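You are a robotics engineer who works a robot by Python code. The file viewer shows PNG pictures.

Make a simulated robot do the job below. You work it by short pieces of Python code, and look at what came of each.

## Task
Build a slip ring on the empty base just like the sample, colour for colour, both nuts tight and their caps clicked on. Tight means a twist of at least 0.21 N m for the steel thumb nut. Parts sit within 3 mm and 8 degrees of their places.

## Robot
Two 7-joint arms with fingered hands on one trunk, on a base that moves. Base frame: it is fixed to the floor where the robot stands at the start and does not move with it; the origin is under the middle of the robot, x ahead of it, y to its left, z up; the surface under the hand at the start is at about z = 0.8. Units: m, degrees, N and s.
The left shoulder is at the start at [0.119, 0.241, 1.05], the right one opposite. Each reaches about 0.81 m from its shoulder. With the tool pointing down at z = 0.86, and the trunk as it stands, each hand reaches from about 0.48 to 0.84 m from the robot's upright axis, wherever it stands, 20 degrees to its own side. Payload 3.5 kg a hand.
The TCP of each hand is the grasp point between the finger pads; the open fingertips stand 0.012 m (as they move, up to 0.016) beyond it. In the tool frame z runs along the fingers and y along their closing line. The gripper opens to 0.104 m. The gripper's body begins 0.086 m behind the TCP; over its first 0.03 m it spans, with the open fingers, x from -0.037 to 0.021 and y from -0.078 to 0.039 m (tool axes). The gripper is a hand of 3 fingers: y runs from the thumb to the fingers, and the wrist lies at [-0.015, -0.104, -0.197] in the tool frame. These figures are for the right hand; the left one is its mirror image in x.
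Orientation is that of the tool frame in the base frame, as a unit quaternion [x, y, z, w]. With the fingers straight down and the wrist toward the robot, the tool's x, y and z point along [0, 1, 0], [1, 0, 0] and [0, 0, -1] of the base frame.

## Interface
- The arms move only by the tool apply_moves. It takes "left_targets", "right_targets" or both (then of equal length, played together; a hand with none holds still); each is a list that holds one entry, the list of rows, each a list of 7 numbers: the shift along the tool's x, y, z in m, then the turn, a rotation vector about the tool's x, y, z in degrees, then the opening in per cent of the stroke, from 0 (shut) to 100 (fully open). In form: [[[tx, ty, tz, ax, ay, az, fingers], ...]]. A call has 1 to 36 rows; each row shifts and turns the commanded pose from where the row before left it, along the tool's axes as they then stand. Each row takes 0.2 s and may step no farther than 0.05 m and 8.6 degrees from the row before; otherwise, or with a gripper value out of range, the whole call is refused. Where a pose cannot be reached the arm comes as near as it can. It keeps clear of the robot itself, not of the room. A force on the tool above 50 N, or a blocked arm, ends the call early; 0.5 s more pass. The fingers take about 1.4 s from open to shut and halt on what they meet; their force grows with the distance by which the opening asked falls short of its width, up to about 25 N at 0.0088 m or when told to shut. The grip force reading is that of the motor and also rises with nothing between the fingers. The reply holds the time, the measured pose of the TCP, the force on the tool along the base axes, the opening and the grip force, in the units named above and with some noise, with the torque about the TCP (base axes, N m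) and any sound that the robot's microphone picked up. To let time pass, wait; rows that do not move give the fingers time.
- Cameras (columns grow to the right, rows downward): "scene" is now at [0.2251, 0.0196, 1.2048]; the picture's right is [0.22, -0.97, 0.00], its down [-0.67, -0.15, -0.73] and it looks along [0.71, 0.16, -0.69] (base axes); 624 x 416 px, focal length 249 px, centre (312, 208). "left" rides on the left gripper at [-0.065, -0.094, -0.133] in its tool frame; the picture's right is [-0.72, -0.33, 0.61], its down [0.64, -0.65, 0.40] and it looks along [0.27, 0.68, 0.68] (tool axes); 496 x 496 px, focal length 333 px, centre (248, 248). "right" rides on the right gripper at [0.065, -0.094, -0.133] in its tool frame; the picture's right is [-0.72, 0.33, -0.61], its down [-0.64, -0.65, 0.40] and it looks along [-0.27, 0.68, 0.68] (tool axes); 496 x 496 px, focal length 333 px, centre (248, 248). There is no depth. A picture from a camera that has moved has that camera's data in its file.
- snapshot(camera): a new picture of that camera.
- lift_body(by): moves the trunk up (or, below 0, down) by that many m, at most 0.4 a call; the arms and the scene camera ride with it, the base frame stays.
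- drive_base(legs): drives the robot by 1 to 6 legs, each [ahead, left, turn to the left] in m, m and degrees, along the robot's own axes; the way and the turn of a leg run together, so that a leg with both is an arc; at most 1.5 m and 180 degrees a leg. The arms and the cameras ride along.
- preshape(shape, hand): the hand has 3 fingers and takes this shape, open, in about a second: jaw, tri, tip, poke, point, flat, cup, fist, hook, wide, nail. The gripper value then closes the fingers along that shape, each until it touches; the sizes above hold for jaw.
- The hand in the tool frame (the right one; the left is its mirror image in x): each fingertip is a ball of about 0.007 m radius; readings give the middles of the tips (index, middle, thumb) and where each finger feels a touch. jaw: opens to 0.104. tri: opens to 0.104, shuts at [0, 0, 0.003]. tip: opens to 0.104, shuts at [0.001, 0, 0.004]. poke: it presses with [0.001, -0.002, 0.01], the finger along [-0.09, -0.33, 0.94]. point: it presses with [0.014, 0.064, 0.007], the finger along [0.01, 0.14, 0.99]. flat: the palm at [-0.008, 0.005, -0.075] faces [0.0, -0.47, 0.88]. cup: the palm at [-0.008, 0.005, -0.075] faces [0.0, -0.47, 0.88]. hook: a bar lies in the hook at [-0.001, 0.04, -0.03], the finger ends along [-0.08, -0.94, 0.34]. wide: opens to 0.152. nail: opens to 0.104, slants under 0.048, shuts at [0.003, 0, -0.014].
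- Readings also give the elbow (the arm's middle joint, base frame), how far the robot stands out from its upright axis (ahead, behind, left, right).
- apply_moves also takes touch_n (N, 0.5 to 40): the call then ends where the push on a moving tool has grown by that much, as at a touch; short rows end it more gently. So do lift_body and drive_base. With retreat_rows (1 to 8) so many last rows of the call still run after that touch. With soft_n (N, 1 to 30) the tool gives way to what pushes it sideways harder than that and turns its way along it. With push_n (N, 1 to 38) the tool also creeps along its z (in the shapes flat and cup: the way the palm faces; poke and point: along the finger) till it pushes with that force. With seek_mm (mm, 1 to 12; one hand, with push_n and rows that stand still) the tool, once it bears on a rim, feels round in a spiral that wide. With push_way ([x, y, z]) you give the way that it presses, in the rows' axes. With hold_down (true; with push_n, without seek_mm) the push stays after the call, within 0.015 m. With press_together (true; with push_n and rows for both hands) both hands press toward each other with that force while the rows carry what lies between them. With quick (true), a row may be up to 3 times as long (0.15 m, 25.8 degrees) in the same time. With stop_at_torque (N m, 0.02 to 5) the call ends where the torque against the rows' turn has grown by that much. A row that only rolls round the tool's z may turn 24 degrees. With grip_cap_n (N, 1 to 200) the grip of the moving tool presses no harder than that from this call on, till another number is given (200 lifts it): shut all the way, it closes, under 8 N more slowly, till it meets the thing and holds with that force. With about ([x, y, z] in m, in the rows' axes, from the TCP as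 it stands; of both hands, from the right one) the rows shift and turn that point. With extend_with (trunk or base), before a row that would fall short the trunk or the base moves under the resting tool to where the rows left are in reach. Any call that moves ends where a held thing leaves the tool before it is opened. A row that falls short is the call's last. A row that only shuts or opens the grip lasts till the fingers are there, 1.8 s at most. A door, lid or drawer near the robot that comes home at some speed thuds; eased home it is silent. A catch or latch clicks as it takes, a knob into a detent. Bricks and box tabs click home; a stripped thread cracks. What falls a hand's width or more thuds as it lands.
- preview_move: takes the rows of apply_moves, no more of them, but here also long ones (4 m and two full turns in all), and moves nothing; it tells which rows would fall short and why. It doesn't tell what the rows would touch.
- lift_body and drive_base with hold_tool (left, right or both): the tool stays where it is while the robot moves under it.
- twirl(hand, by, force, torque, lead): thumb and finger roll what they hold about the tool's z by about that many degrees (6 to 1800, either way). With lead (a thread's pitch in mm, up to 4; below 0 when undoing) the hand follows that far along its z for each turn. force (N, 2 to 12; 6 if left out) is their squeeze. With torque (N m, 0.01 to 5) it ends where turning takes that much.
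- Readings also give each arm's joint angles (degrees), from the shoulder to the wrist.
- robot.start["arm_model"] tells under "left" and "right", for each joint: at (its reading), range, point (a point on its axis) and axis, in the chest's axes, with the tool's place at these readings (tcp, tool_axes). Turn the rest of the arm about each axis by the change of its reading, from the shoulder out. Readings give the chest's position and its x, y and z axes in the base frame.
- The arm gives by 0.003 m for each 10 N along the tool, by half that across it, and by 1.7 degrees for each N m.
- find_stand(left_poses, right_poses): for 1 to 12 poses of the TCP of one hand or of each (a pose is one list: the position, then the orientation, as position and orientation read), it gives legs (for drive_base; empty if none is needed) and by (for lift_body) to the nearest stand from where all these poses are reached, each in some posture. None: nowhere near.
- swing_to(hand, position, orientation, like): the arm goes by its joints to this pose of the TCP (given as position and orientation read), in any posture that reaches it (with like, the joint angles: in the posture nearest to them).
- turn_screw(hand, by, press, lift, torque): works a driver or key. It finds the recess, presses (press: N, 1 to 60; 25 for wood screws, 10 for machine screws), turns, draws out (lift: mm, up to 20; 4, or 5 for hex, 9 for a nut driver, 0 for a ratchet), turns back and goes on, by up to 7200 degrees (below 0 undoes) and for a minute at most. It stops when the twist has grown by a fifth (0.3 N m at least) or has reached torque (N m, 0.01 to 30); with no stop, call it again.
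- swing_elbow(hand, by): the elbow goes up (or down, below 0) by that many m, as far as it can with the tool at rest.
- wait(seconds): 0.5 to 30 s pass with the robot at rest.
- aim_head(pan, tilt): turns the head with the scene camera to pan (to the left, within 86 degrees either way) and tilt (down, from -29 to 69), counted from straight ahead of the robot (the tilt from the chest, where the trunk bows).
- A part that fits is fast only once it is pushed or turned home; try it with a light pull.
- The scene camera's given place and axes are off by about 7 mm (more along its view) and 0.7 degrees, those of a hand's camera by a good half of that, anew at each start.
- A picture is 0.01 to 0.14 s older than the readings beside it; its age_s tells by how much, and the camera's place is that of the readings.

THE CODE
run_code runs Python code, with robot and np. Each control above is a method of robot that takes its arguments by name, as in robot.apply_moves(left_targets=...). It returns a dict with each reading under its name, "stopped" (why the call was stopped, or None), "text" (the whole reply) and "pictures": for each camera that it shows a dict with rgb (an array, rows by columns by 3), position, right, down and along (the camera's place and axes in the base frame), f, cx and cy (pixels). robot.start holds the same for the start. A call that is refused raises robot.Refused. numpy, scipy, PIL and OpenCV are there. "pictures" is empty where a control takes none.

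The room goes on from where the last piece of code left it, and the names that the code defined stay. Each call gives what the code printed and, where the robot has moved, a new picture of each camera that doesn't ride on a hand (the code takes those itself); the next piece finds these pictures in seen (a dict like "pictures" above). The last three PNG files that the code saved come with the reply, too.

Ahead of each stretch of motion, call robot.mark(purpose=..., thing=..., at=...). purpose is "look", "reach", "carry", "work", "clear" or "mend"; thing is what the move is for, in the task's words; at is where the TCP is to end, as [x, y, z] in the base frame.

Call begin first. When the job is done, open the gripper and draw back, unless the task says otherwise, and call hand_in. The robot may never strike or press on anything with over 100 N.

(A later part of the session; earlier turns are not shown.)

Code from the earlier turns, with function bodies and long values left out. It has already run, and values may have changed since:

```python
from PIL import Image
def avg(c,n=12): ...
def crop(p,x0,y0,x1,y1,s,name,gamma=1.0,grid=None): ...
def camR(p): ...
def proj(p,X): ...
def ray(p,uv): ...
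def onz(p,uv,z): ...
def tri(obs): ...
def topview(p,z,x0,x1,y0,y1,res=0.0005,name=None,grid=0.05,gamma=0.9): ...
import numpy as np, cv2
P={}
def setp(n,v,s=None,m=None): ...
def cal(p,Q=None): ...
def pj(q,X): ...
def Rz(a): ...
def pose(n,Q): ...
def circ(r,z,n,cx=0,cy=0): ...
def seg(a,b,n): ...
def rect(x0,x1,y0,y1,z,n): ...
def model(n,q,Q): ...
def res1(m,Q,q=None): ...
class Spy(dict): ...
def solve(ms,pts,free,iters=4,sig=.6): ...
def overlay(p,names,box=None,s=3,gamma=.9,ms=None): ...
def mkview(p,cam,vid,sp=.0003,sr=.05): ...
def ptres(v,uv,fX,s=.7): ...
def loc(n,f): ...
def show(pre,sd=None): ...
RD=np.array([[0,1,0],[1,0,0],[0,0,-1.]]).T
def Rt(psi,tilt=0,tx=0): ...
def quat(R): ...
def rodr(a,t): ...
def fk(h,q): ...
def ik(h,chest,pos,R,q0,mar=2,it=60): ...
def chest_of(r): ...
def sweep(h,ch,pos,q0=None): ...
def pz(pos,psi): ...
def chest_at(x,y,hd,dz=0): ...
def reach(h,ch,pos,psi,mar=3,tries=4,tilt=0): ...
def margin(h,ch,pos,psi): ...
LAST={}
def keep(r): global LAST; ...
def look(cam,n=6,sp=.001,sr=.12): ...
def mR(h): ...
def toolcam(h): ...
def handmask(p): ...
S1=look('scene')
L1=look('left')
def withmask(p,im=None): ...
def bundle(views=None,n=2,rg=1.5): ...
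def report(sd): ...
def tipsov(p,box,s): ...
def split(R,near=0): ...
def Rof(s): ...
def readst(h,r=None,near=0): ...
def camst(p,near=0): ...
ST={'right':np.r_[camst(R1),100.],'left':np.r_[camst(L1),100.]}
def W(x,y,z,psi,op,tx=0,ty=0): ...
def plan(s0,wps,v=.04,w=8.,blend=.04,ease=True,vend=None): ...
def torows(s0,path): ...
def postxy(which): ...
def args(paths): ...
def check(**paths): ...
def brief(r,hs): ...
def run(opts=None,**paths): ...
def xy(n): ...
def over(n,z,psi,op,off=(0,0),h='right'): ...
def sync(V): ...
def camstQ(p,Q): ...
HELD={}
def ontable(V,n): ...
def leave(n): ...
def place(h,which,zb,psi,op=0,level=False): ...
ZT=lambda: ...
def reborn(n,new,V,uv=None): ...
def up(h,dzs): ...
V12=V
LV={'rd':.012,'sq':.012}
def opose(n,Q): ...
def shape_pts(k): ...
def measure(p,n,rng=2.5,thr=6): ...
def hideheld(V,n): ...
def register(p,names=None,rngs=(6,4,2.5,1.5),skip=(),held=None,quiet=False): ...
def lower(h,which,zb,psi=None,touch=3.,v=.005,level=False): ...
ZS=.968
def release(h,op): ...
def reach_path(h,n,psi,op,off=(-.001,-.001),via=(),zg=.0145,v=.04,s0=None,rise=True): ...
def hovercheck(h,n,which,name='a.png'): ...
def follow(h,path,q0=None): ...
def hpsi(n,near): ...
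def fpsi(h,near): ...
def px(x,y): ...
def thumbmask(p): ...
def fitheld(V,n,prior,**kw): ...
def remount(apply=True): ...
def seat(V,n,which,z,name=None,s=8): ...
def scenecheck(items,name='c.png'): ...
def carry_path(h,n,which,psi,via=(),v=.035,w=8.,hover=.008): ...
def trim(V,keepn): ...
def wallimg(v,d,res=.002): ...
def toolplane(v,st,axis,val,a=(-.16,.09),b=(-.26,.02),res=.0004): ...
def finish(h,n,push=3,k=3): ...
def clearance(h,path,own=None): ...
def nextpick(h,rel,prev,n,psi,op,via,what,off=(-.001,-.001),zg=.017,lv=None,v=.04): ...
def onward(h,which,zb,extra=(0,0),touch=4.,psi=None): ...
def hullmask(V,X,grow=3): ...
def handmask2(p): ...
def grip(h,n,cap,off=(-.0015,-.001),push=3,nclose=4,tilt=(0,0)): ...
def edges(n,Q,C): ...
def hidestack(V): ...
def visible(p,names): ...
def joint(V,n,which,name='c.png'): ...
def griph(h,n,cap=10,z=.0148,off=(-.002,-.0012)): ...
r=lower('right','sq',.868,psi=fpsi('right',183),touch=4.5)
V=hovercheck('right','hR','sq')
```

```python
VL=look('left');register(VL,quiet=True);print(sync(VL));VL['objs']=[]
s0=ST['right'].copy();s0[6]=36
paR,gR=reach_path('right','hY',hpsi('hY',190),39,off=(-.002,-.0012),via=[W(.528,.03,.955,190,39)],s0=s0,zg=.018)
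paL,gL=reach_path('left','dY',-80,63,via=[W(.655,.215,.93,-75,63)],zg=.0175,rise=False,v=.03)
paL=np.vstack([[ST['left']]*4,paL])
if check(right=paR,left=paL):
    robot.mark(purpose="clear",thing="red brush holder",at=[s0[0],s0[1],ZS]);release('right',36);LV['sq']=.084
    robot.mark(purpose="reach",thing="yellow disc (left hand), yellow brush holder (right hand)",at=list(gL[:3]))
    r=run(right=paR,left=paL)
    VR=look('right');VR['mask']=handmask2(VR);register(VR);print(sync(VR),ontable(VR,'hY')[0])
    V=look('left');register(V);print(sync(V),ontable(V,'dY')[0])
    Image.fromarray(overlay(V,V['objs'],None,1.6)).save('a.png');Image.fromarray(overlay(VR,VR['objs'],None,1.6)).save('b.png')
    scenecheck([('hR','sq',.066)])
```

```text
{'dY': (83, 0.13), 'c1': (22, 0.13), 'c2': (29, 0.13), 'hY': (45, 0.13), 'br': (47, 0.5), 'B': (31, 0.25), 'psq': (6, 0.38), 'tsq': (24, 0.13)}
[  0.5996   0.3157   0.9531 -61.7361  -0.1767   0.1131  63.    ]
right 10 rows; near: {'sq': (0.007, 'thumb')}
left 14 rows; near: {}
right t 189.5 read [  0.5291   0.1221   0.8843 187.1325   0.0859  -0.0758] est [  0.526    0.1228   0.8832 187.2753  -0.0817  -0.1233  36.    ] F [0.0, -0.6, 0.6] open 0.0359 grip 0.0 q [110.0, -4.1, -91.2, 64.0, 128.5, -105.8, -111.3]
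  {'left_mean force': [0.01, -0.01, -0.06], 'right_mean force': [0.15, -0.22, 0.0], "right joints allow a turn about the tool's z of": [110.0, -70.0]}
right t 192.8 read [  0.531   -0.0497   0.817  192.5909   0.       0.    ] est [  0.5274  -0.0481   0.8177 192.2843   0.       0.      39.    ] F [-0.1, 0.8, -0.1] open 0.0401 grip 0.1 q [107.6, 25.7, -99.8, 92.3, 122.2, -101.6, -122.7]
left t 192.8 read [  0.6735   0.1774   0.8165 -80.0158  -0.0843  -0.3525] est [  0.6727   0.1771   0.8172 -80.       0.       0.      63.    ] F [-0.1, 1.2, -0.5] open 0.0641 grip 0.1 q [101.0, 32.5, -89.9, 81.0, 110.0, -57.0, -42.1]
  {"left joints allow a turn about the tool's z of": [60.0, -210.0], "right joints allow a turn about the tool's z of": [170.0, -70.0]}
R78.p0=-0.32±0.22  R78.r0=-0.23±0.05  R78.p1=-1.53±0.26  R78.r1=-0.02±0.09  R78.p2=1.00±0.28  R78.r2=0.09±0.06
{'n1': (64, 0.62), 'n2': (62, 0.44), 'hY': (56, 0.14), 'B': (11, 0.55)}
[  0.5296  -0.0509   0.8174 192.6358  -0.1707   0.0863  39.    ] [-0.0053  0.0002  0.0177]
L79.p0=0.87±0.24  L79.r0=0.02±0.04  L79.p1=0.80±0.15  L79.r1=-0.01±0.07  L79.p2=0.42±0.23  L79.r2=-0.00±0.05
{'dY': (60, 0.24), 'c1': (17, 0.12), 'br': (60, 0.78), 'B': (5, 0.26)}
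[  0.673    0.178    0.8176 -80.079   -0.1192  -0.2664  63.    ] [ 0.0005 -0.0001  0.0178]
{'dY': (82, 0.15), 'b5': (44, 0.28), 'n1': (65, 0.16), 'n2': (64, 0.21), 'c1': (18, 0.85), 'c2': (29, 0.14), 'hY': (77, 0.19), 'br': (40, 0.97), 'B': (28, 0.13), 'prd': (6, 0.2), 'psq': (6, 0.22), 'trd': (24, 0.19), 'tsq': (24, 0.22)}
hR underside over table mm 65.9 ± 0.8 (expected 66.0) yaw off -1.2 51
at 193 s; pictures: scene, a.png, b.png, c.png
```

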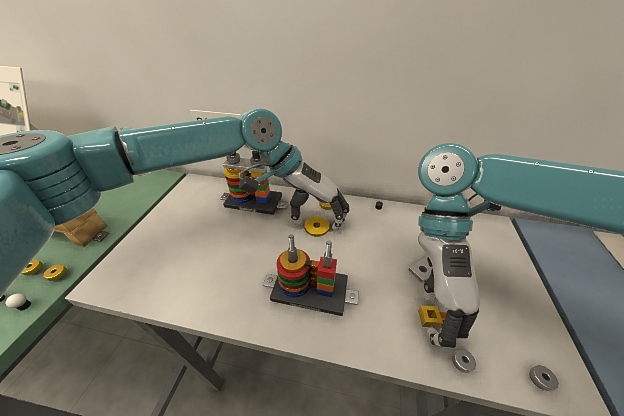

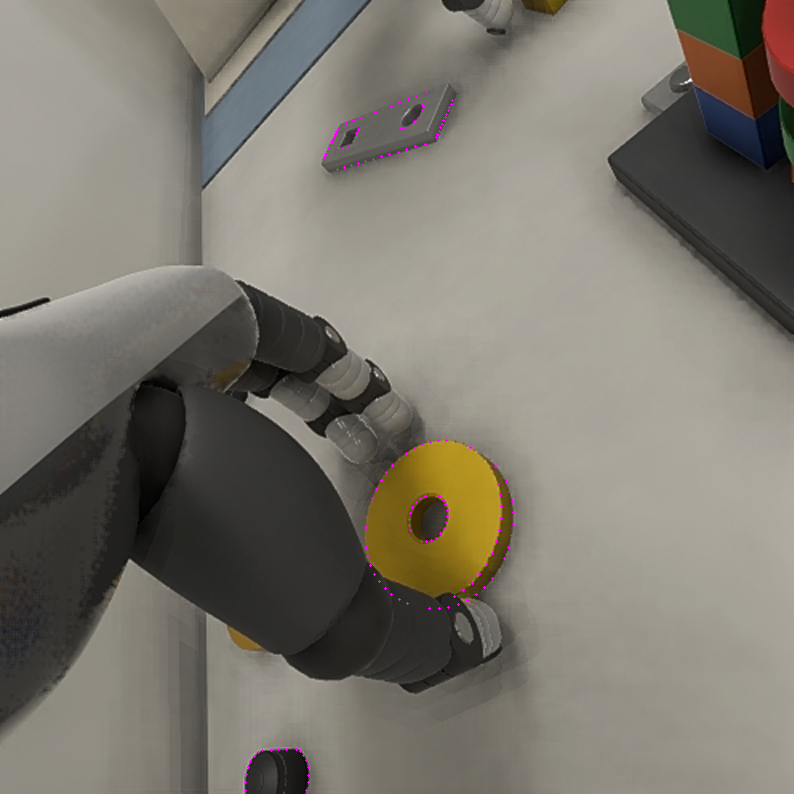

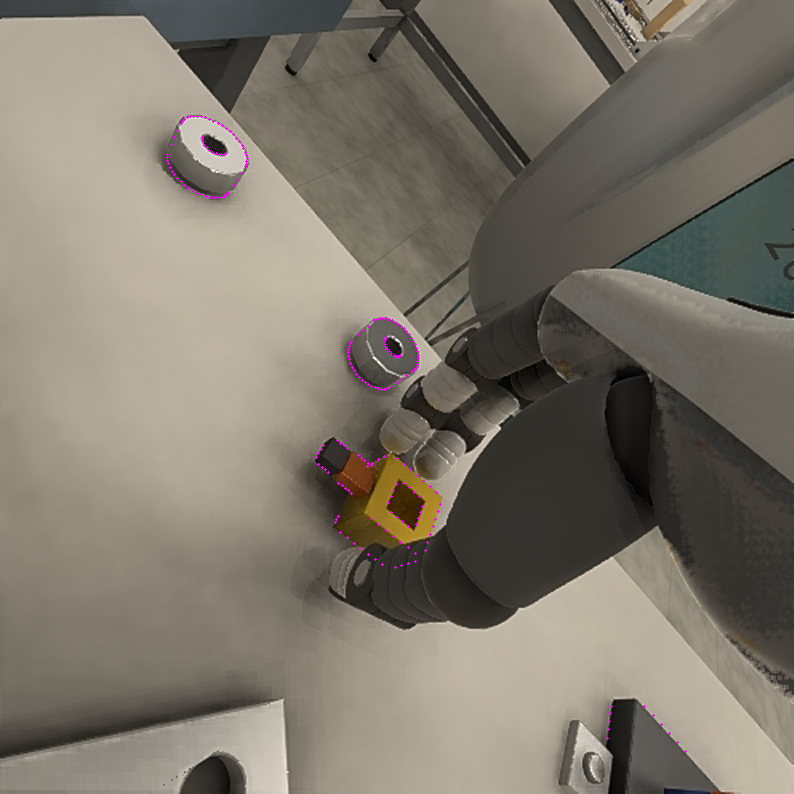

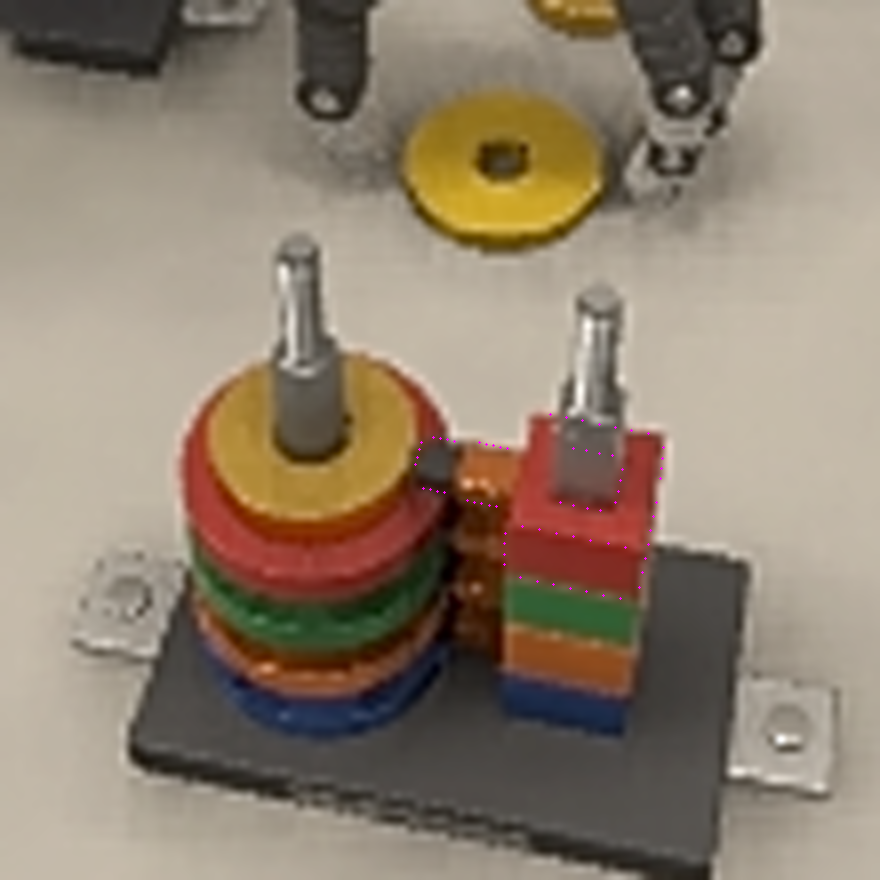

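```python
r,V=grip('left','dY',5,off=(-.001,-.001),push=4,nclose=6)
if r['left_gripper_force']>3.5:
    pa,tgt=carry_path('left','dY','rd',-30,v=.028,via=[W(.635,.185,.971,-66,0)]);print(np.round(pa,3))
    if check(left=pa):
        leave('dY');robot.mark(purpose="carry",thing="yellow disc onto the round post",at=[tgt[0],tgt[1],.898])
        r=run(left=pa);V=hovercheck('left','dY','rd');joint(V,'dY','rd')
```

```text
left t 195.9 read [  0.6735   0.1755   0.8108 -80.0158  -0.01     0.1142] est [  0.6735   0.1755   0.8108 -80.0158  -0.01     0.1142   0.    ] F [-0.9, -0.2, 5.2] open 0.0481 grip 5.1 q [100.3, 32.1, -89.9, 80.6, 109.8, -56.8, -42.2]
  {'left_mean force': [-0.37, -0.06, 1.96], 'left_touch': [[-0.0055, 0.0281, 0.0074], [0.0088, 0.0257, 0.0064], [-0.0008, -0.0288, 0.0056]], 'right_mean force': [0.01, -0.09, -0.05], "left joints allow a turn about the tool's z of": [60.0, -210.0]}
{'c1': (15, 0.12), 'br': (60, 0.68), 'B': (5, 0.26)}
H.x=674.31±0.16  H.y=177.22±0.22  H.z=799.75±0.28  H.a=0.00  H.tx=-0.06±0.46  H.ty=0.04±0.46
held in tool mm [ 2.  -0.4 12.3] edges 43 res 0.17
[[  0.672   0.176   0.815 -80.133  -0.118  -0.061   0.   ]
 [  0.672   0.176   0.821 -80.133  -0.118  -0.061   0.   ]
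 [  0.672   0.176   0.829 -80.133  -0.118  -0.061   0.   ]
 [  0.672   0.176   0.841 -80.133  -0.118  -0.061   0.   ]
 [  0.672   0.177   0.855 -80.045  -0.044  -0.023   0.   ]
 [  0.665   0.178   0.882 -77.53   -0.003  -0.002   0.   ]
 [  0.657   0.18    0.908 -74.217   0.      0.      0.   ]
 [  0.648   0.182   0.934 -70.841   0.      0.      0.   ]
 [  0.635   0.184   0.958 -66.195   0.      0.      0.   ]
 [  0.612   0.183   0.97  -58.536   0.      0.      0.   ]
 [  0.588   0.182   0.971 -50.651   0.      0.      0.   ]
 [  0.564   0.18    0.971 -42.767   0.      0.      0.   ]
 [  0.54    0.178   0.97  -34.882   0.      0.      0.   ]
 [  0.525   0.177   0.965 -30.032   0.      0.      0.   ]
 [  0.525   0.177   0.958 -30.      0.      0.      0.   ]]
left 15 rows; near: {'rd': (0.012, 'thumb')}
left t 199.3 read [  0.5253   0.1782   0.957  -30.4108   0.1988   0.1139] est [  0.5247   0.1771   0.958  -30.       0.       0.       0.    ] F [-0.5, -0.4, 0.3] open 0.0481 grip 4.6 q [131.0, 45.6, -94.4, 134.6, 80.4, -67.7, 61.7]
  {'left_touch': [[-0.0022, 0.0247, 0.0047], [0.0104, 0.0247, 0.0041], [-0.0002, -0.0278, 0.004]], "left joints allow a turn about the tool's z of": [220.0, -160.0]}
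{'c2': (30, 0.14), 'hY': (63, 0.16), 'br': (54, 0.57), 'B': (10, 0.18), 'prd': (4, 0.19), 'psq': (6, 0.21), 'tsq': (24, 0.02)}
[  0.5244   0.1771   0.9561 -30.373    0.1569   0.1786   0.    ]
H.x=524.47±0.52  H.y=179.21±0.19  H.z=944.04±0.59  H.a=49.76  H.tx=-1.25±1.29  H.ty=-0.11±0.83
held in tool mm [ 1.8 -0.9 12. ] edges 40 res 0.19
hole - post mm [-0.8937  0.0929] yaw off -43.581482356167555
{'b5': (58, 0.25), 'n1': (65, 0.25), 'n2': (66, 0.25), 'c1': (27, 0.25), 'c2': (29, 0.13), 'hY': (74, 0.24), 'br': (40, 1.11), 'B': (28, 0.12), 'prd': (6, 0.14), 'psq': (6, 0.42), 'tsq': (24, 0.23)}
H.x=524.55±0.35  H.y=179.10±0.15  H.z=943.91±0.38  H.a=49.76  H.tx=-1.91±0.86  H.ty=-0.26±0.60
joint: hole - post mm [-0.815  -0.0142] scene res 0.15211595911113263 75 in tool [ 0.0017 -0.0008  0.0121]
at 199 s; pictures: scene, b.png, a.png, c.png
```

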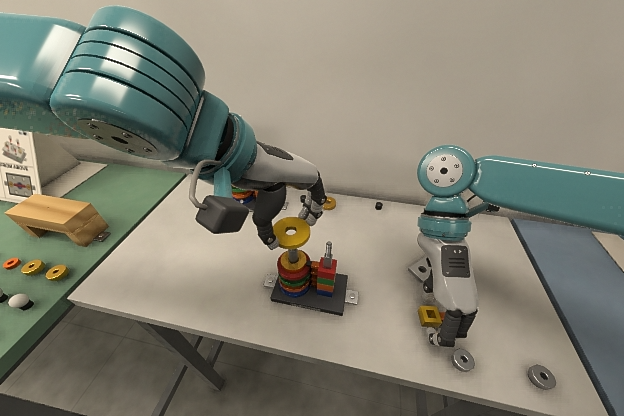

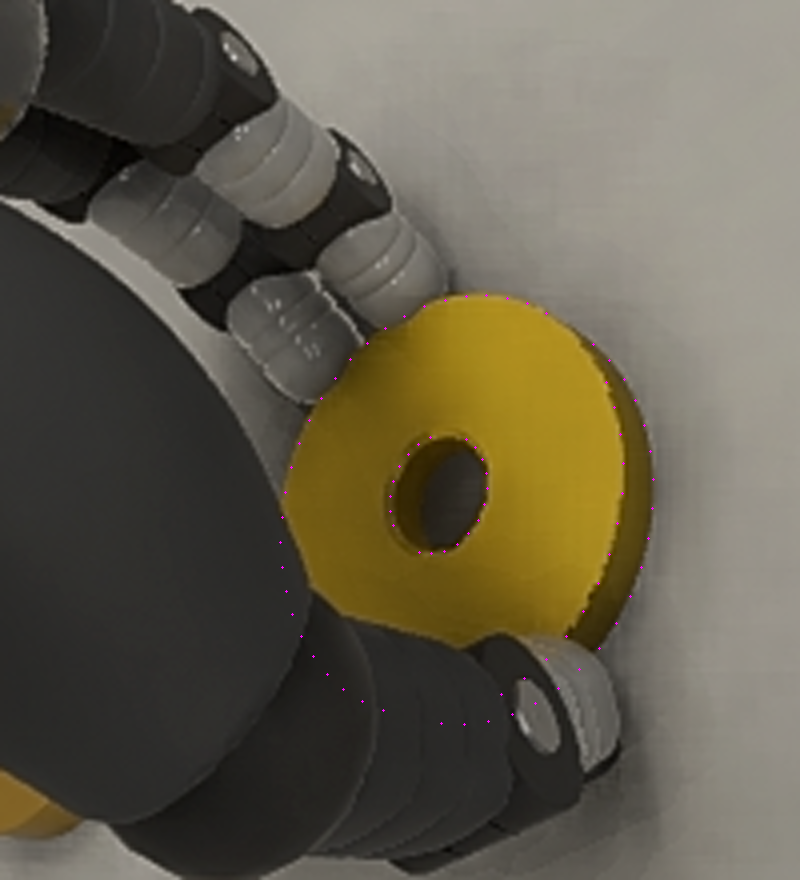

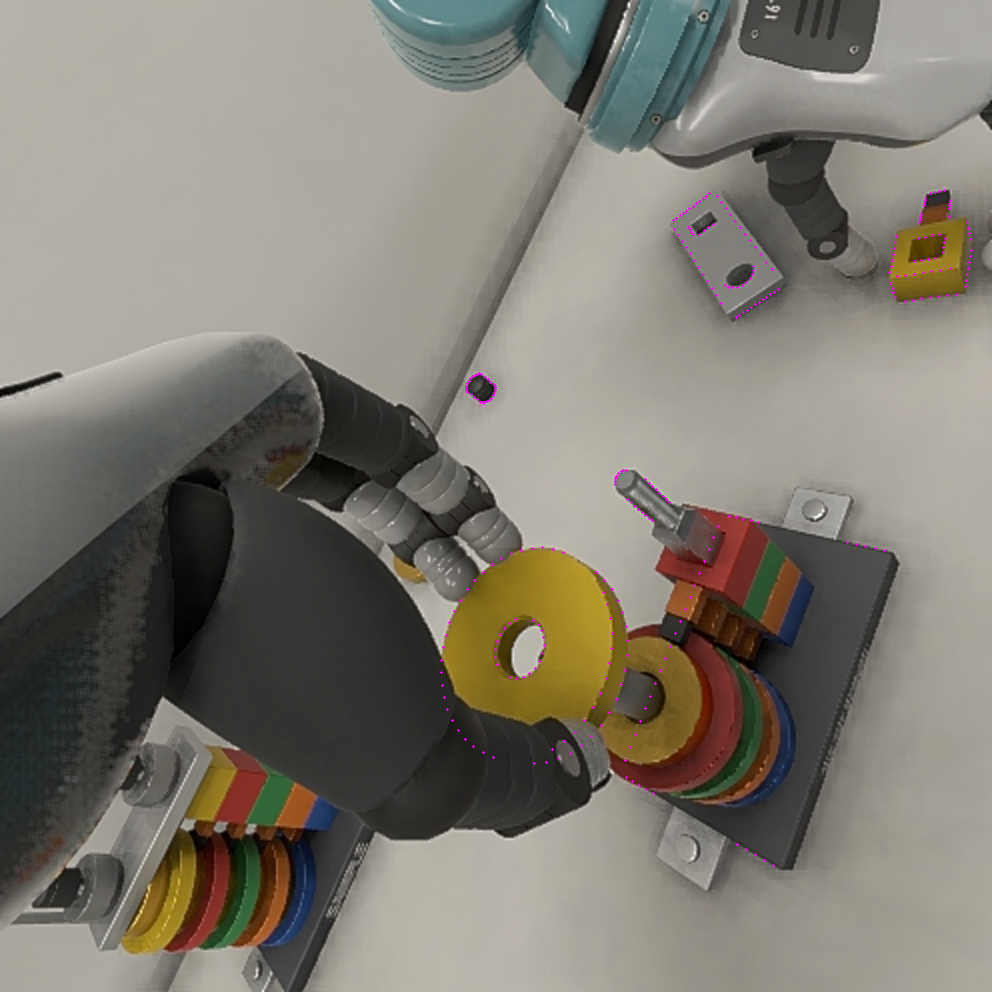

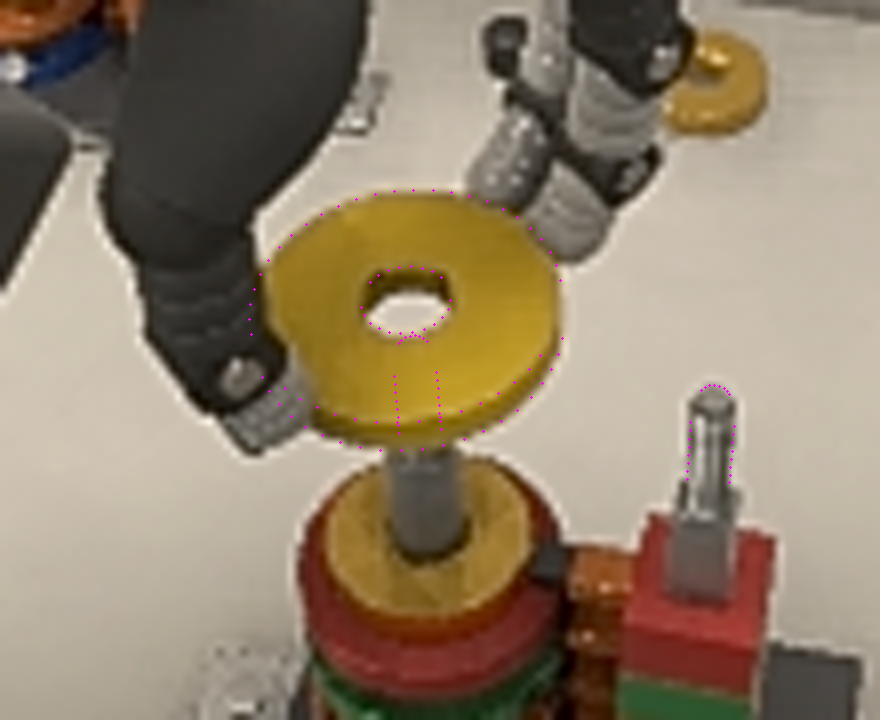

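```python
r=lower('left','rd',.886,touch=4)
V=hovercheck('left','dY','rd');V['objs']=[]
print(tri([(cal(V12),(277.5,109.5)),(cal(S1),(254.6,150)),(cal(L1),(294.5,314.5))]),tri([(cal(V12),(248.3,64.7)),(cal(S1),(230,147.5)),(cal(L1),(261.5,340.5))]))
print('sign',tri([(cal(V12),(289,69)),(cal(S1),(243,134))]))
g=over('b5',.812,-70,48,(-.001,-.001),'left');g[5]=-4;print(clearance('left',[g]))
CH=chest_of(LAST);q,e=ik('left',CH,g[:3],Rof(g),[101,32,-90,81,110,-57,-42]);p,R,ps,ax=fk('left',q);print(q,e,ps@CH[1].T+CH[0],ax[5]@CH[1].T)
```

```text
12 {'rd': (0.004, 'thumb'), 'sq': (0.017, 'pip')}
left t 202.1 read [  0.5276   0.1777   0.8997 -29.9985   0.1985   0.1146] est [  0.5252   0.1772   0.8981 -30.3768   0.       0.       0.    ] F [-0.8, 0.4, 0.1] open 0.0477 grip 4.3 q [124.5, 45.4, -100.2, 137.6, 67.5, -65.2, 67.4]
  {'left_touch': [[-0.0034, 0.0253, 0.0037], [0.0115, 0.0241, 0.0042], [0.0001, -0.0266, 0.0055]], "left joints allow a turn about the tool's z of": [220.0, -150.0]}
{'c2': (30, 0.15), 'hY': (63, 0.22), 'br': (54, 0.74), 'B': (19, 0.06), 'psq': (6, 0.22), 'tsq': (24, 0.1)}
[  0.5254   0.1773   0.8993 -29.9248   0.1639   0.1889   0.    ]
H.x=525.40±0.51  H.y=179.12±0.19  H.z=886.80±0.58  H.a=50.21  H.tx=-1.50±1.27  H.ty=0.01±0.89
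held in tool mm [ 1.6 -0.8 12.5] edges 38 res 0.18
hole - post mm [0.0323 0.0079] yaw off -43.129229389086646
(array([0.7144, 0.32  , 0.9418]), [array([1.7, 1.4]), array([-0.1,  0.5]), array([-1.3,  0.9])]) (array([0.7115, 0.3733, 0.9414]), [array([1.4, 1.7]), array([0.1, 0.3]), array([-1.3,  1.2])])
sign (array([0.7329, 0.3503, 0.9648]), [array([-0. ,  0.3]), array([-0.1, -0.1])])
{'wall': (0.018, 'pip'), 'sample': (0.015, 'wrist')}
[100.0643  22.2873 -89.4413  60.8948 108.4873 -53.4512 -43.4431] 3.425889962549273e-05 [[0.1959 0.2451 1.0564]
 [0.1927 0.312  1.0564]
 [0.2743 0.3503 1.0481]
 [0.4767 0.4137 1.0282]
 [0.5654 0.3848 1.0202]
 [0.7184 0.2741 1.0073]
 [0.7327 0.243  0.9643]] [-0.5221 -0.7644  0.3783]
at 202 s; pictures: scene, a.png
```

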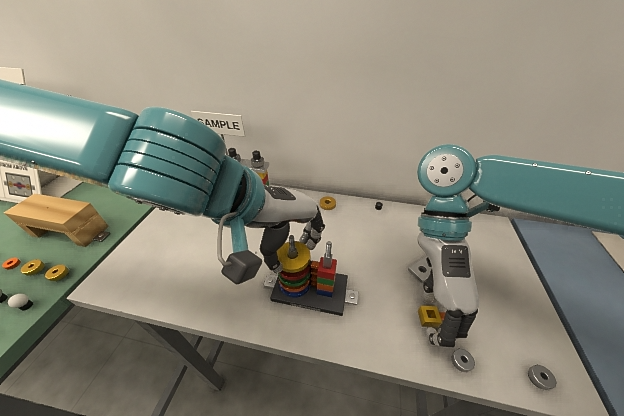

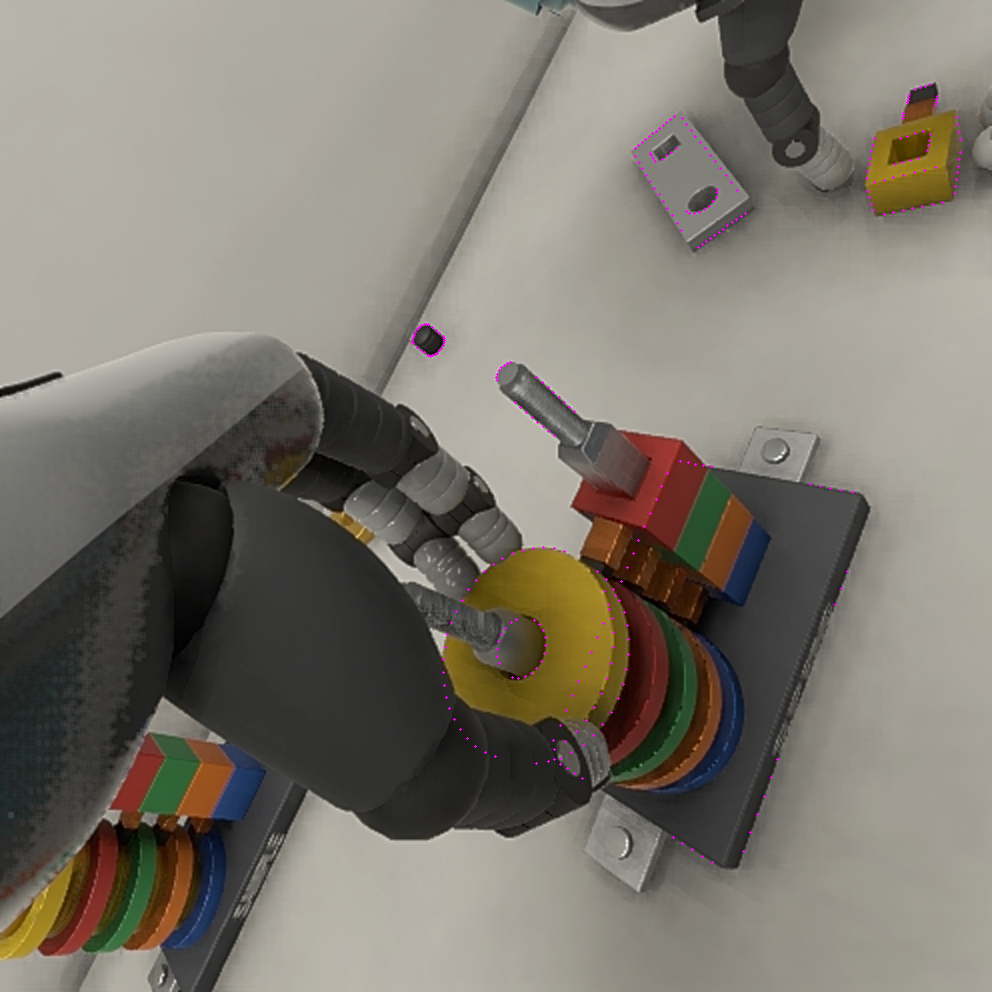

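```python
_cl0=clearance
def clearance(h,path):
    out={k:v for k,v in _cl0(h,path).items() if k!='sign'};s=1 if h=='right' else -1
    for st in path:
        R=Rof(st)
        for nm,c,r in[('cam',(.068,-.098,-.137),.028),('flange',(-.015,-.058,-.148),.042),('wrist',(-.015,-.104,-.197),.055),('body',(-.006,.015,-.098),.024)]:
            X=st[:3]+R@(np.array(c)*[s,1,1]);dd=np.linalg.norm(X-np.clip(X,[.728,.35,.96],[.745,.45,1.01]))-r
            if dd<out.get('sign',(.04,))[0]: out['sign']=(round(float(dd),3),nm)
    return out
s0=ST['left'].copy();s0[6]=60
g=over('b5',P['zt']+.018,-66,50,(-.001,-.001),'left');g[5]=-4;g[0]-=.001;u=s0.copy();u[2]=ZS+.004;u[4:6]=0
a=g.copy();a[2]=.865;a[0]-=.003
pa=plan(s0,[u,W(.62,.172,.96,-48,55),a,g],blend=.022,v=.035);print(np.round(pa,3))
if check(left=pa):
    robot.mark(purpose="clear",thing="yellow disc",at=[s0[0],s0[1],ZS]);release('left',60);LV['rd']=.092
    robot.mark(purpose="reach",thing="brass ring",at=list(g[:3]))
    r=run(left=pa);V=look('left');register(V);print(sync(V),ontable(V,'b5')[0])
    Image.fromarray(overlay(V,V['objs'],None,1.6)).save('b.png')
    scenecheck([('dY','rd',.084)])
```

```text
[[  0.525   0.177   0.917 -29.925   0.125   0.144  60.   ]
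 [  0.525   0.177   0.952 -29.94    0.046   0.053  59.996]
 [  0.549   0.176   0.969 -34.489   0.      0.     58.737]
 [  0.584   0.174   0.965 -41.096   0.      0.     56.91 ]
 [  0.618   0.172   0.958 -47.401   0.     -0.124  55.165]
 [  0.648   0.172   0.94  -51.839   0.     -0.853  53.934]
 [  0.676   0.171   0.919 -55.749   0.     -1.722  52.848]
 [  0.704   0.171   0.898 -59.658   0.     -2.591  51.762]
 [  0.732   0.171   0.878 -63.566   0.     -3.459  50.676]
 [  0.75    0.171   0.849 -65.946   0.     -3.988  50.015]
 [  0.752   0.171   0.826 -66.      0.     -4.     50.   ]
 [  0.753   0.171   0.818 -66.      0.     -4.     50.   ]]
left 12 rows; near: {'rd': (0.021, 'thumb'), 'sq': (0.022, 'pip'), 'wall': (0.016, 'pip'), 'sample': (0.02, 'wrist'), 'sign': (0.025, 'wrist')}
left t 203.3 read [  0.5276   0.1777   0.8999 -29.9985   0.1985   0.1146] est [  0.5254   0.1773   0.8993 -29.9248   0.1639   0.1889  60.    ] F [0.0, 0.5, -1.0] open 0.0606 grip 0.0 q [124.5, 45.4, -100.2, 137.6, 67.5, -65.2, 67.4]
  {'left_mean force': [-0.12, 0.11, -0.14], 'right_mean force': [0.0, -0.01, -0.11], "left joints allow a turn about the tool's z of": [220.0, -150.0]}
left t 206.2 read [  0.7535   0.171    0.8167 -65.8505   0.1907  -4.1797] est [  0.7527   0.1708   0.8177 -66.       0.      -4.      50.    ] F [0.1, 0.0, 0.1] open 0.0519 grip 0.0 q [101.7, 24.0, -89.6, 65.4, 104.5, -51.8, -35.2]
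  {"left joints allow a turn about the tool's z of": [30.0, -150.0]}
L85.p0=-0.24±0.29  L85.r0=0.06±0.07  L85.p1=-0.03±0.24  L85.r1=0.01±0.11  L85.p2=0.47±0.29  L85.r2=-0.09±0.06
{'b5': (42, 0.12), 'c1': (29, 0.25), 'c2': (30, 0.11)}
[  0.7537   0.1702   0.8168 -66.0571   0.188   -4.1948  50.    ] [ 0.    -0.002  0.017]
{'b5': (60, 0.13), 'n1': (66, 0.26), 'n2': (64, 0.22), 'c1': (30, 0.21), 'c2': (29, 0.21), 'hY': (74, 0.21), 'br': (39, 0.8), 'B': (28, 0.15), 'prd': (2, 0.37), 'psq': (6, 0.09), 'trd': (24, 0.19), 'tsq': (24, 0.16)}
dY underside over table mm 84.1 ± 0.6 (expected 84.0) yaw off -0.0 63
at 206 s; pictures: scene, b.png, c.png
```

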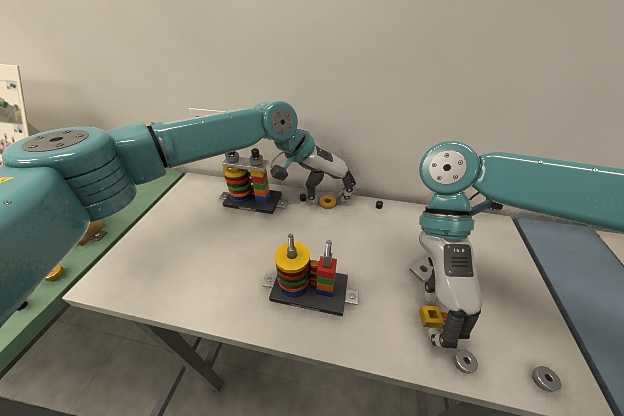

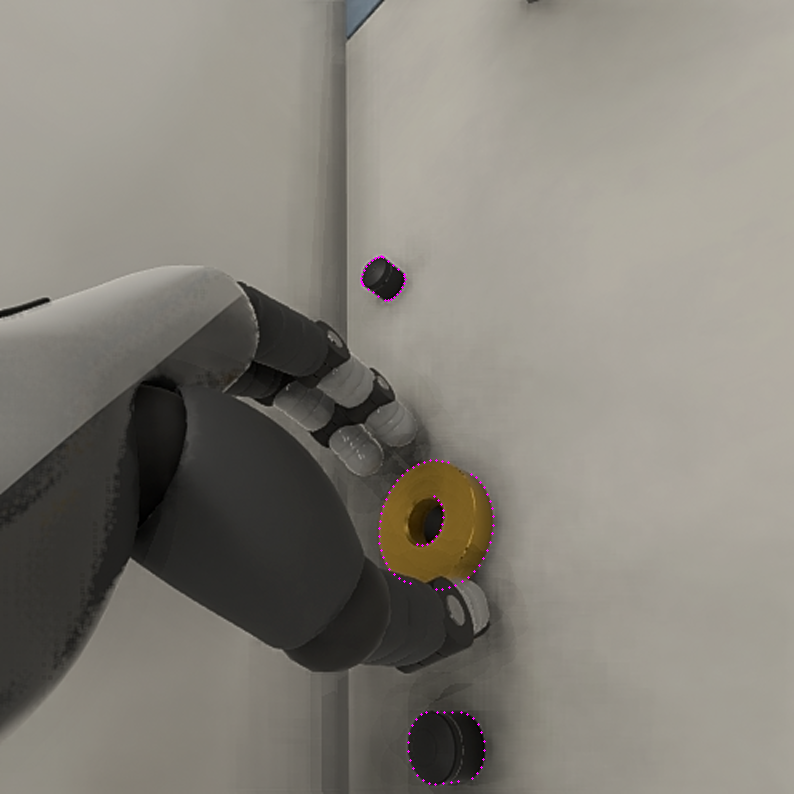

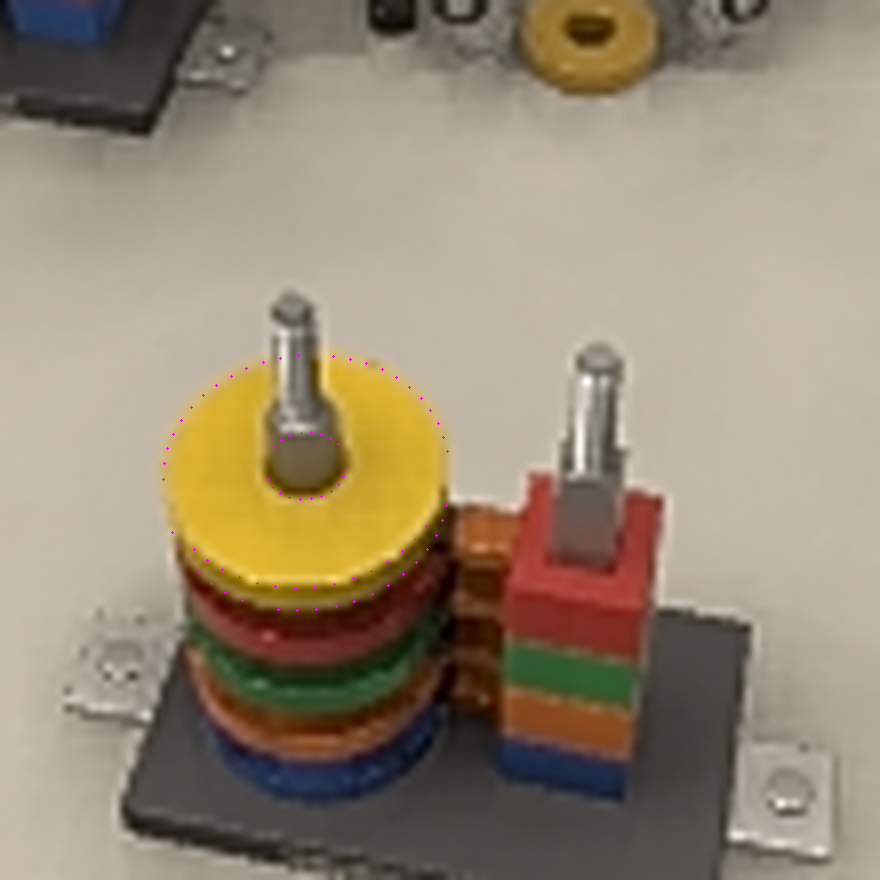

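```python
r,V=grip('left','b5',8,off=(-.001,-.001),tilt=(0,-4),nclose=5)
if r['left_gripper_force']>5:
    l=up('left',[.003,.007,.012]);tgt=place('left','rd',ZT()+.008,-30,level=True);t1=tgt.copy();t1[2]+=.013
    u=l[-1].copy();u[2]=.862;u[0]-=.004
    m=t1.copy();m[:2]=.63,.174;m[3]=-47
    pa=np.vstack([l,plan(l[-1],[u,m,t1,tgt],v=.035,blend=.035)])
    if check(left=pa):
        leave('b5');robot.mark(purpose="carry",thing="brass ring onto the round post",at=[tgt[0],tgt[1],.906])
        r=run(left=pa);V=hovercheck('left','b5','rd');joint(V,'b5','rd')
```

```text
left t 209.2 read [  0.7536   0.1707   0.8142 -65.8505  -0.0815  -4.0036] est [  0.7536   0.1707   0.8142 -65.8505  -0.0815  -4.0036   0.    ] F [-0.1, 1.1, 2.5] open 0.033 grip 7.3 q [101.1, 24.0, -89.4, 65.0, 104.6, -51.7, -35.6]
  {'left_mean force': [-0.28, 0.49, 1.82], 'left_touch': [[-0.0044, 0.0168, 0.0047], [0.009, 0.0177, 0.004], [-0.0003, -0.0239, 0.006]], 'right_mean force': [-0.14, 0.1, 0.01], "left joints allow a turn about the tool's z of": [30.0, -150.0]}
{'c1': (28, 0.15), 'c2': (30, 0.11)}
H.x=754.36±0.23  H.y=172.64±0.23  H.z=799.77±0.29  H.a=-0.00  H.tx=0.02±0.49  H.ty=0.04±0.49
held in tool mm [ 0.5 -1.6 13.1] edges 21 res 0.13
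left 14 rows; near: {'wall': (0.017, 'pip'), 'sample': (0.018, 'wrist'), 'rd': (0.012, 'thumb'), 'sign': (0.024, 'wrist')}
left t 212.5 read [  0.5259   0.1768   0.9587 -29.9412   1.9927  -3.2183] est [  0.5258   0.1774   0.9588 -30.       2.2558  -3.3349   0.    ] F [0.9, -0.2, -0.6] open 0.0324 grip 8.3 q [133.0, 44.4, -93.4, 136.3, 78.4, -70.5, 64.2]
  {'left_touch': [[-0.0043, 0.017, 0.0035], [0.0095, 0.0162, 0.0056], [0.001, -0.0212, 0.0035]], "left joints allow a turn about the tool's z of": [220.0, -160.0]}
{'c2': (30, 0.13), 'hY': (53, 0.15), 'br': (49, 0.54), 'B': (12, 0.11), 'prd': (2, 0.38), 'psq': (6, 0.1), 'tsq': (24, 0.02)}
[  0.5254   0.1762   0.958  -30.0819   1.9232  -3.1602   0.    ]
H.x=525.16±0.75  H.y=177.63±0.26  H.z=944.90±0.65  H.a=36.01  H.tx=-1.96±1.61  H.ty=0.06±2.31
held in tool mm [ 0.4 -1.3 13.1] edges 20 res 0.11
hole - post mm [-0.2012 -1.4792] yaw off -57.334458945396364
{'n1': (65, 0.26), 'n2': (64, 0.25), 'c1': (29, 0.18), 'c2': (29, 0.19), 'hY': (76, 0.2), 'br': (40, 0.78), 'B': (28, 0.15), 'prd': (2, 0.37), 'psq': (6, 0.13), 'tsq': (24, 0.18)}
H.x=524.93±0.40  H.y=177.65±0.19  H.z=944.87±0.40  H.a=36.01  H.tx=-2.25±1.13  H.ty=1.61±1.00
joint: hole - post mm [-0.4311 -1.4655] scene res 0.1512117942766876 55 in tool [ 0.0002 -0.0015  0.0132]
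at 213 s; pictures: scene, b.png, a.png, c.png
```

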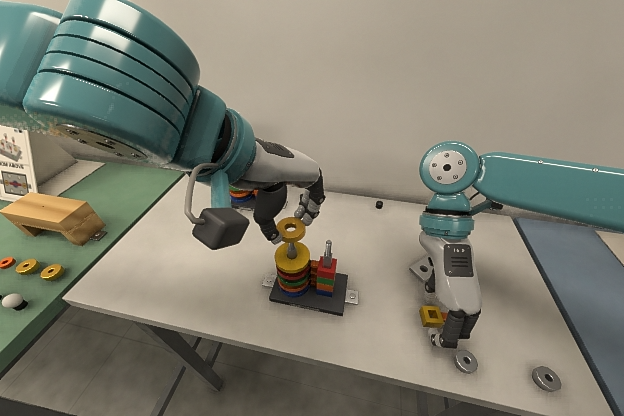

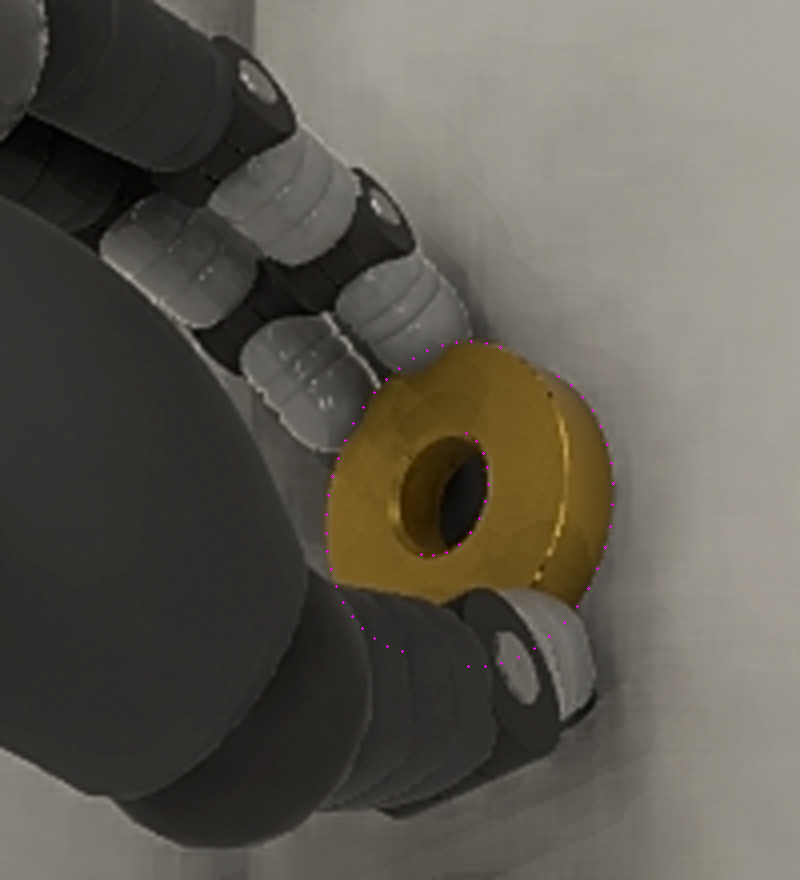

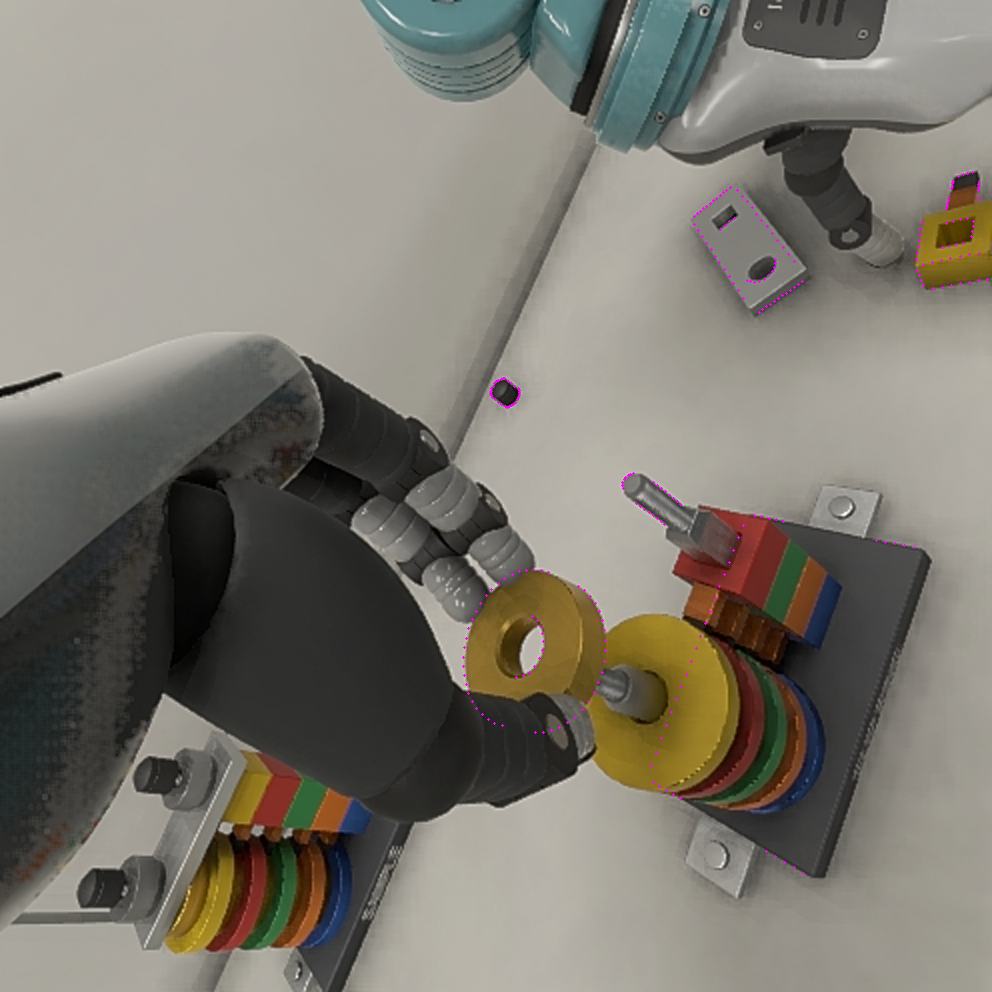

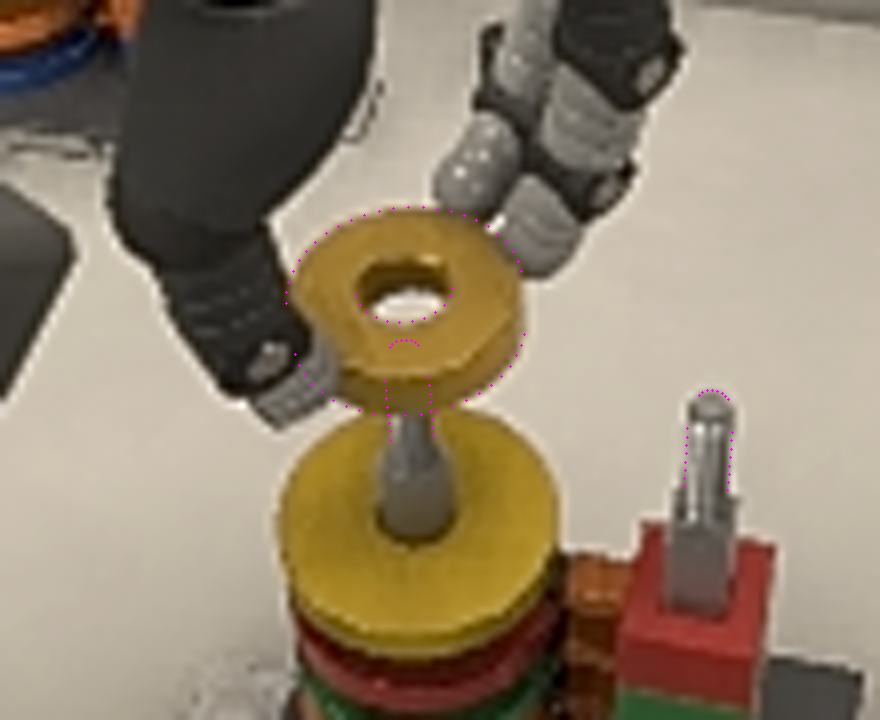

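```python
def place(h,which,zb,psi,op=0,level=False):
    c,M=HELD[h];s=W(0,0,0,psi,op)
    if level is True:
        a,tx,ty=split(Rof(s)@M@RD);s[4:6]=-tx,-ty
    elif level is not False: s[4:6]=level
    s[:3]=np.r_[postxy(which),zb]-Rof(s)@c;return s
r=lower('left','rd',.894,touch=4.5,level=(3.0,-3.7))
V=hovercheck('left','b5','rd');V['objs']=[]
if P['H.z']<.898:
    s0=ST['left'].copy();s0[6]=48;u=s0.copy();u[2]=ZS+.004
    paL=plan(s0,[u,W(.55,.35,.99,-68,70)],blend=.022)
    if check(left=paL):
        robot.mark(purpose="clear",thing="brass ring",at=[.55,.35,.99]);release('left',48);LV['rd']=.102
        r=run(left=paL)
        scenecheck([('b5','rd',.092)])
        VR=look('right');VR['mask']=handmask2(VR);register(VR);print(sync(VR),ontable(VR,'hY')[0]);VR['objs']=[]
        robot.mark(purpose="reach",thing="yellow brush holder",at=[*xy('hY'),.8145])
        r,V=griph('right','hY')
```

```text
11 {'rd': (0.004, 'thumb'), 'sq': (0.015, 'pip')}
left t 215.3 read [  0.5268   0.1781   0.907  -30.0405   3.2166  -3.9695] est [  0.5257   0.1775   0.9072 -30.0893   3.      -3.7      0.    ] F [-0.3, 0.1, -0.3] open 0.0324 grip 8.2 q [128.1, 43.6, -98.8, 140.0, 66.8, -69.7, 69.4]
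  {'left_touch': [[-0.0037, 0.0167, 0.0046], [0.0092, 0.0162, 0.0055], [0.0, -0.0202, 0.0025]], "left joints allow a turn about the tool's z of": [230.0, -150.0]}
{'c2': (30, 0.14), 'hY': (62, 0.21), 'br': (48, 0.61), 'B': (23, 0.14), 'psq': (6, 0.16), 'tsq': (24, 0.06)}
[  0.5258   0.1779   0.9072 -30.1502   3.1291  -3.9122   0.    ]
H.x=525.08±0.93  H.y=178.85±0.48  H.z=894.06±0.66  H.a=35.97  H.tx=-1.54±2.26  H.ty=0.26±2.69
held in tool mm [-0.6 -1.5 13.1] edges 20 res 0.13
hole - post mm [-0.2905 -0.2615] yaw off -57.37332517652109
left 8 rows; near: {'rd': (0.016, 'thumb'), 'sq': (0.023, 'fing')}
left t 216.6 read [  0.5269   0.1781   0.9068 -30.0405   3.2166  -3.9695] est [  0.5258   0.1779   0.9072 -30.1502   3.1291  -3.9122  48.    ] F [0.0, 0.2, -0.2] open 0.0476 grip 0.0 q [128.1, 43.6, -98.8, 140.0, 66.7, -69.7, 69.4]
  {'left_mean force': [-0.09, -0.21, -0.15], 'right_mean force': [-0.01, -0.02, 0.05], "left joints allow a turn about the tool's z of": [230.0, -150.0]}
left t 218.7 read [  0.5505   0.3486   0.9889 -67.8523   0.       0.    ] est [  0.55   0.35   0.99 -68.     0.     0.    70.  ] F [0.1, -0.8, 0.8] open 0.0737 grip 0.0 q [124.6, 70.6, -86.3, 109.2, 121.3, -75.4, -29.2]
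  {"left joints allow a turn about the tool's z of": [140.0, -200.0]}
{'n1': (65, 0.23), 'n2': (64, 0.23), 'c1': (30, 0.1), 'c2': (29, 0.19), 'hY': (77, 0.14), 'br': (40, 1.01), 'B': (28, 0.12), 'psq': (6, 0.13), 'trd': (24, 0.13), 'tsq': (24, 0.13)}
b5 underside over table mm 92.3 ± 0.6 (expected 92.0) yaw off -0.0 45
R92.p0=1.26±0.22  R92.r0=-0.16±0.05  R92.p1=-1.04±0.26  R92.r1=-0.10±0.09  R92.p2=0.44±0.28  R92.r2=0.11±0.06
{'n1': (64, 0.61), 'n2': (61, 0.46), 'hY': (55, 0.14), 'B': (11, 0.53)}
[  0.529   -0.0506   0.8175 192.6474  -0.2043   0.0964  39.    ] [-0.0049 -0.0003  0.0178]
right t 220.6 read [  0.5294  -0.0465   0.8147 192.1792   0.       0.    ] est [  0.5274  -0.0481   0.8145 192.2843   0.       0.       0.    ] F [0.1, -1.0, 0.4] open 0.0241 grip 9.7 q [107.6, 25.6, -99.5, 92.8, 122.3, -101.2, -121.6]
  {'left_mean force': [-0.12, -0.16, 0.02], 'right_mean force': [0.01, -0.21, 0.12], 'right_touch': [[0.0057, 0.0129, 0.0041], [-0.0116, 0.0134, 0.0029], [-0.0001, -0.0132, 0.003]], "right joints allow a turn about the tool's z of": [160.0, -70.0]}
{'n1': (63, 0.7), 'n2': (63, 0.47), 'B': (11, 0.55)}
H.x=527.97±0.34  H.y=-45.88±0.25  H.z=799.85±0.28  H.a=-76.03±0.65  H.tx=0.07±0.74  H.ty=-0.12±0.67
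held in tool mm [-2.1 -0.4 14.9] edges 53 res 0.14
at 221 s; pictures: scene, a.png, c.png, b.png
```

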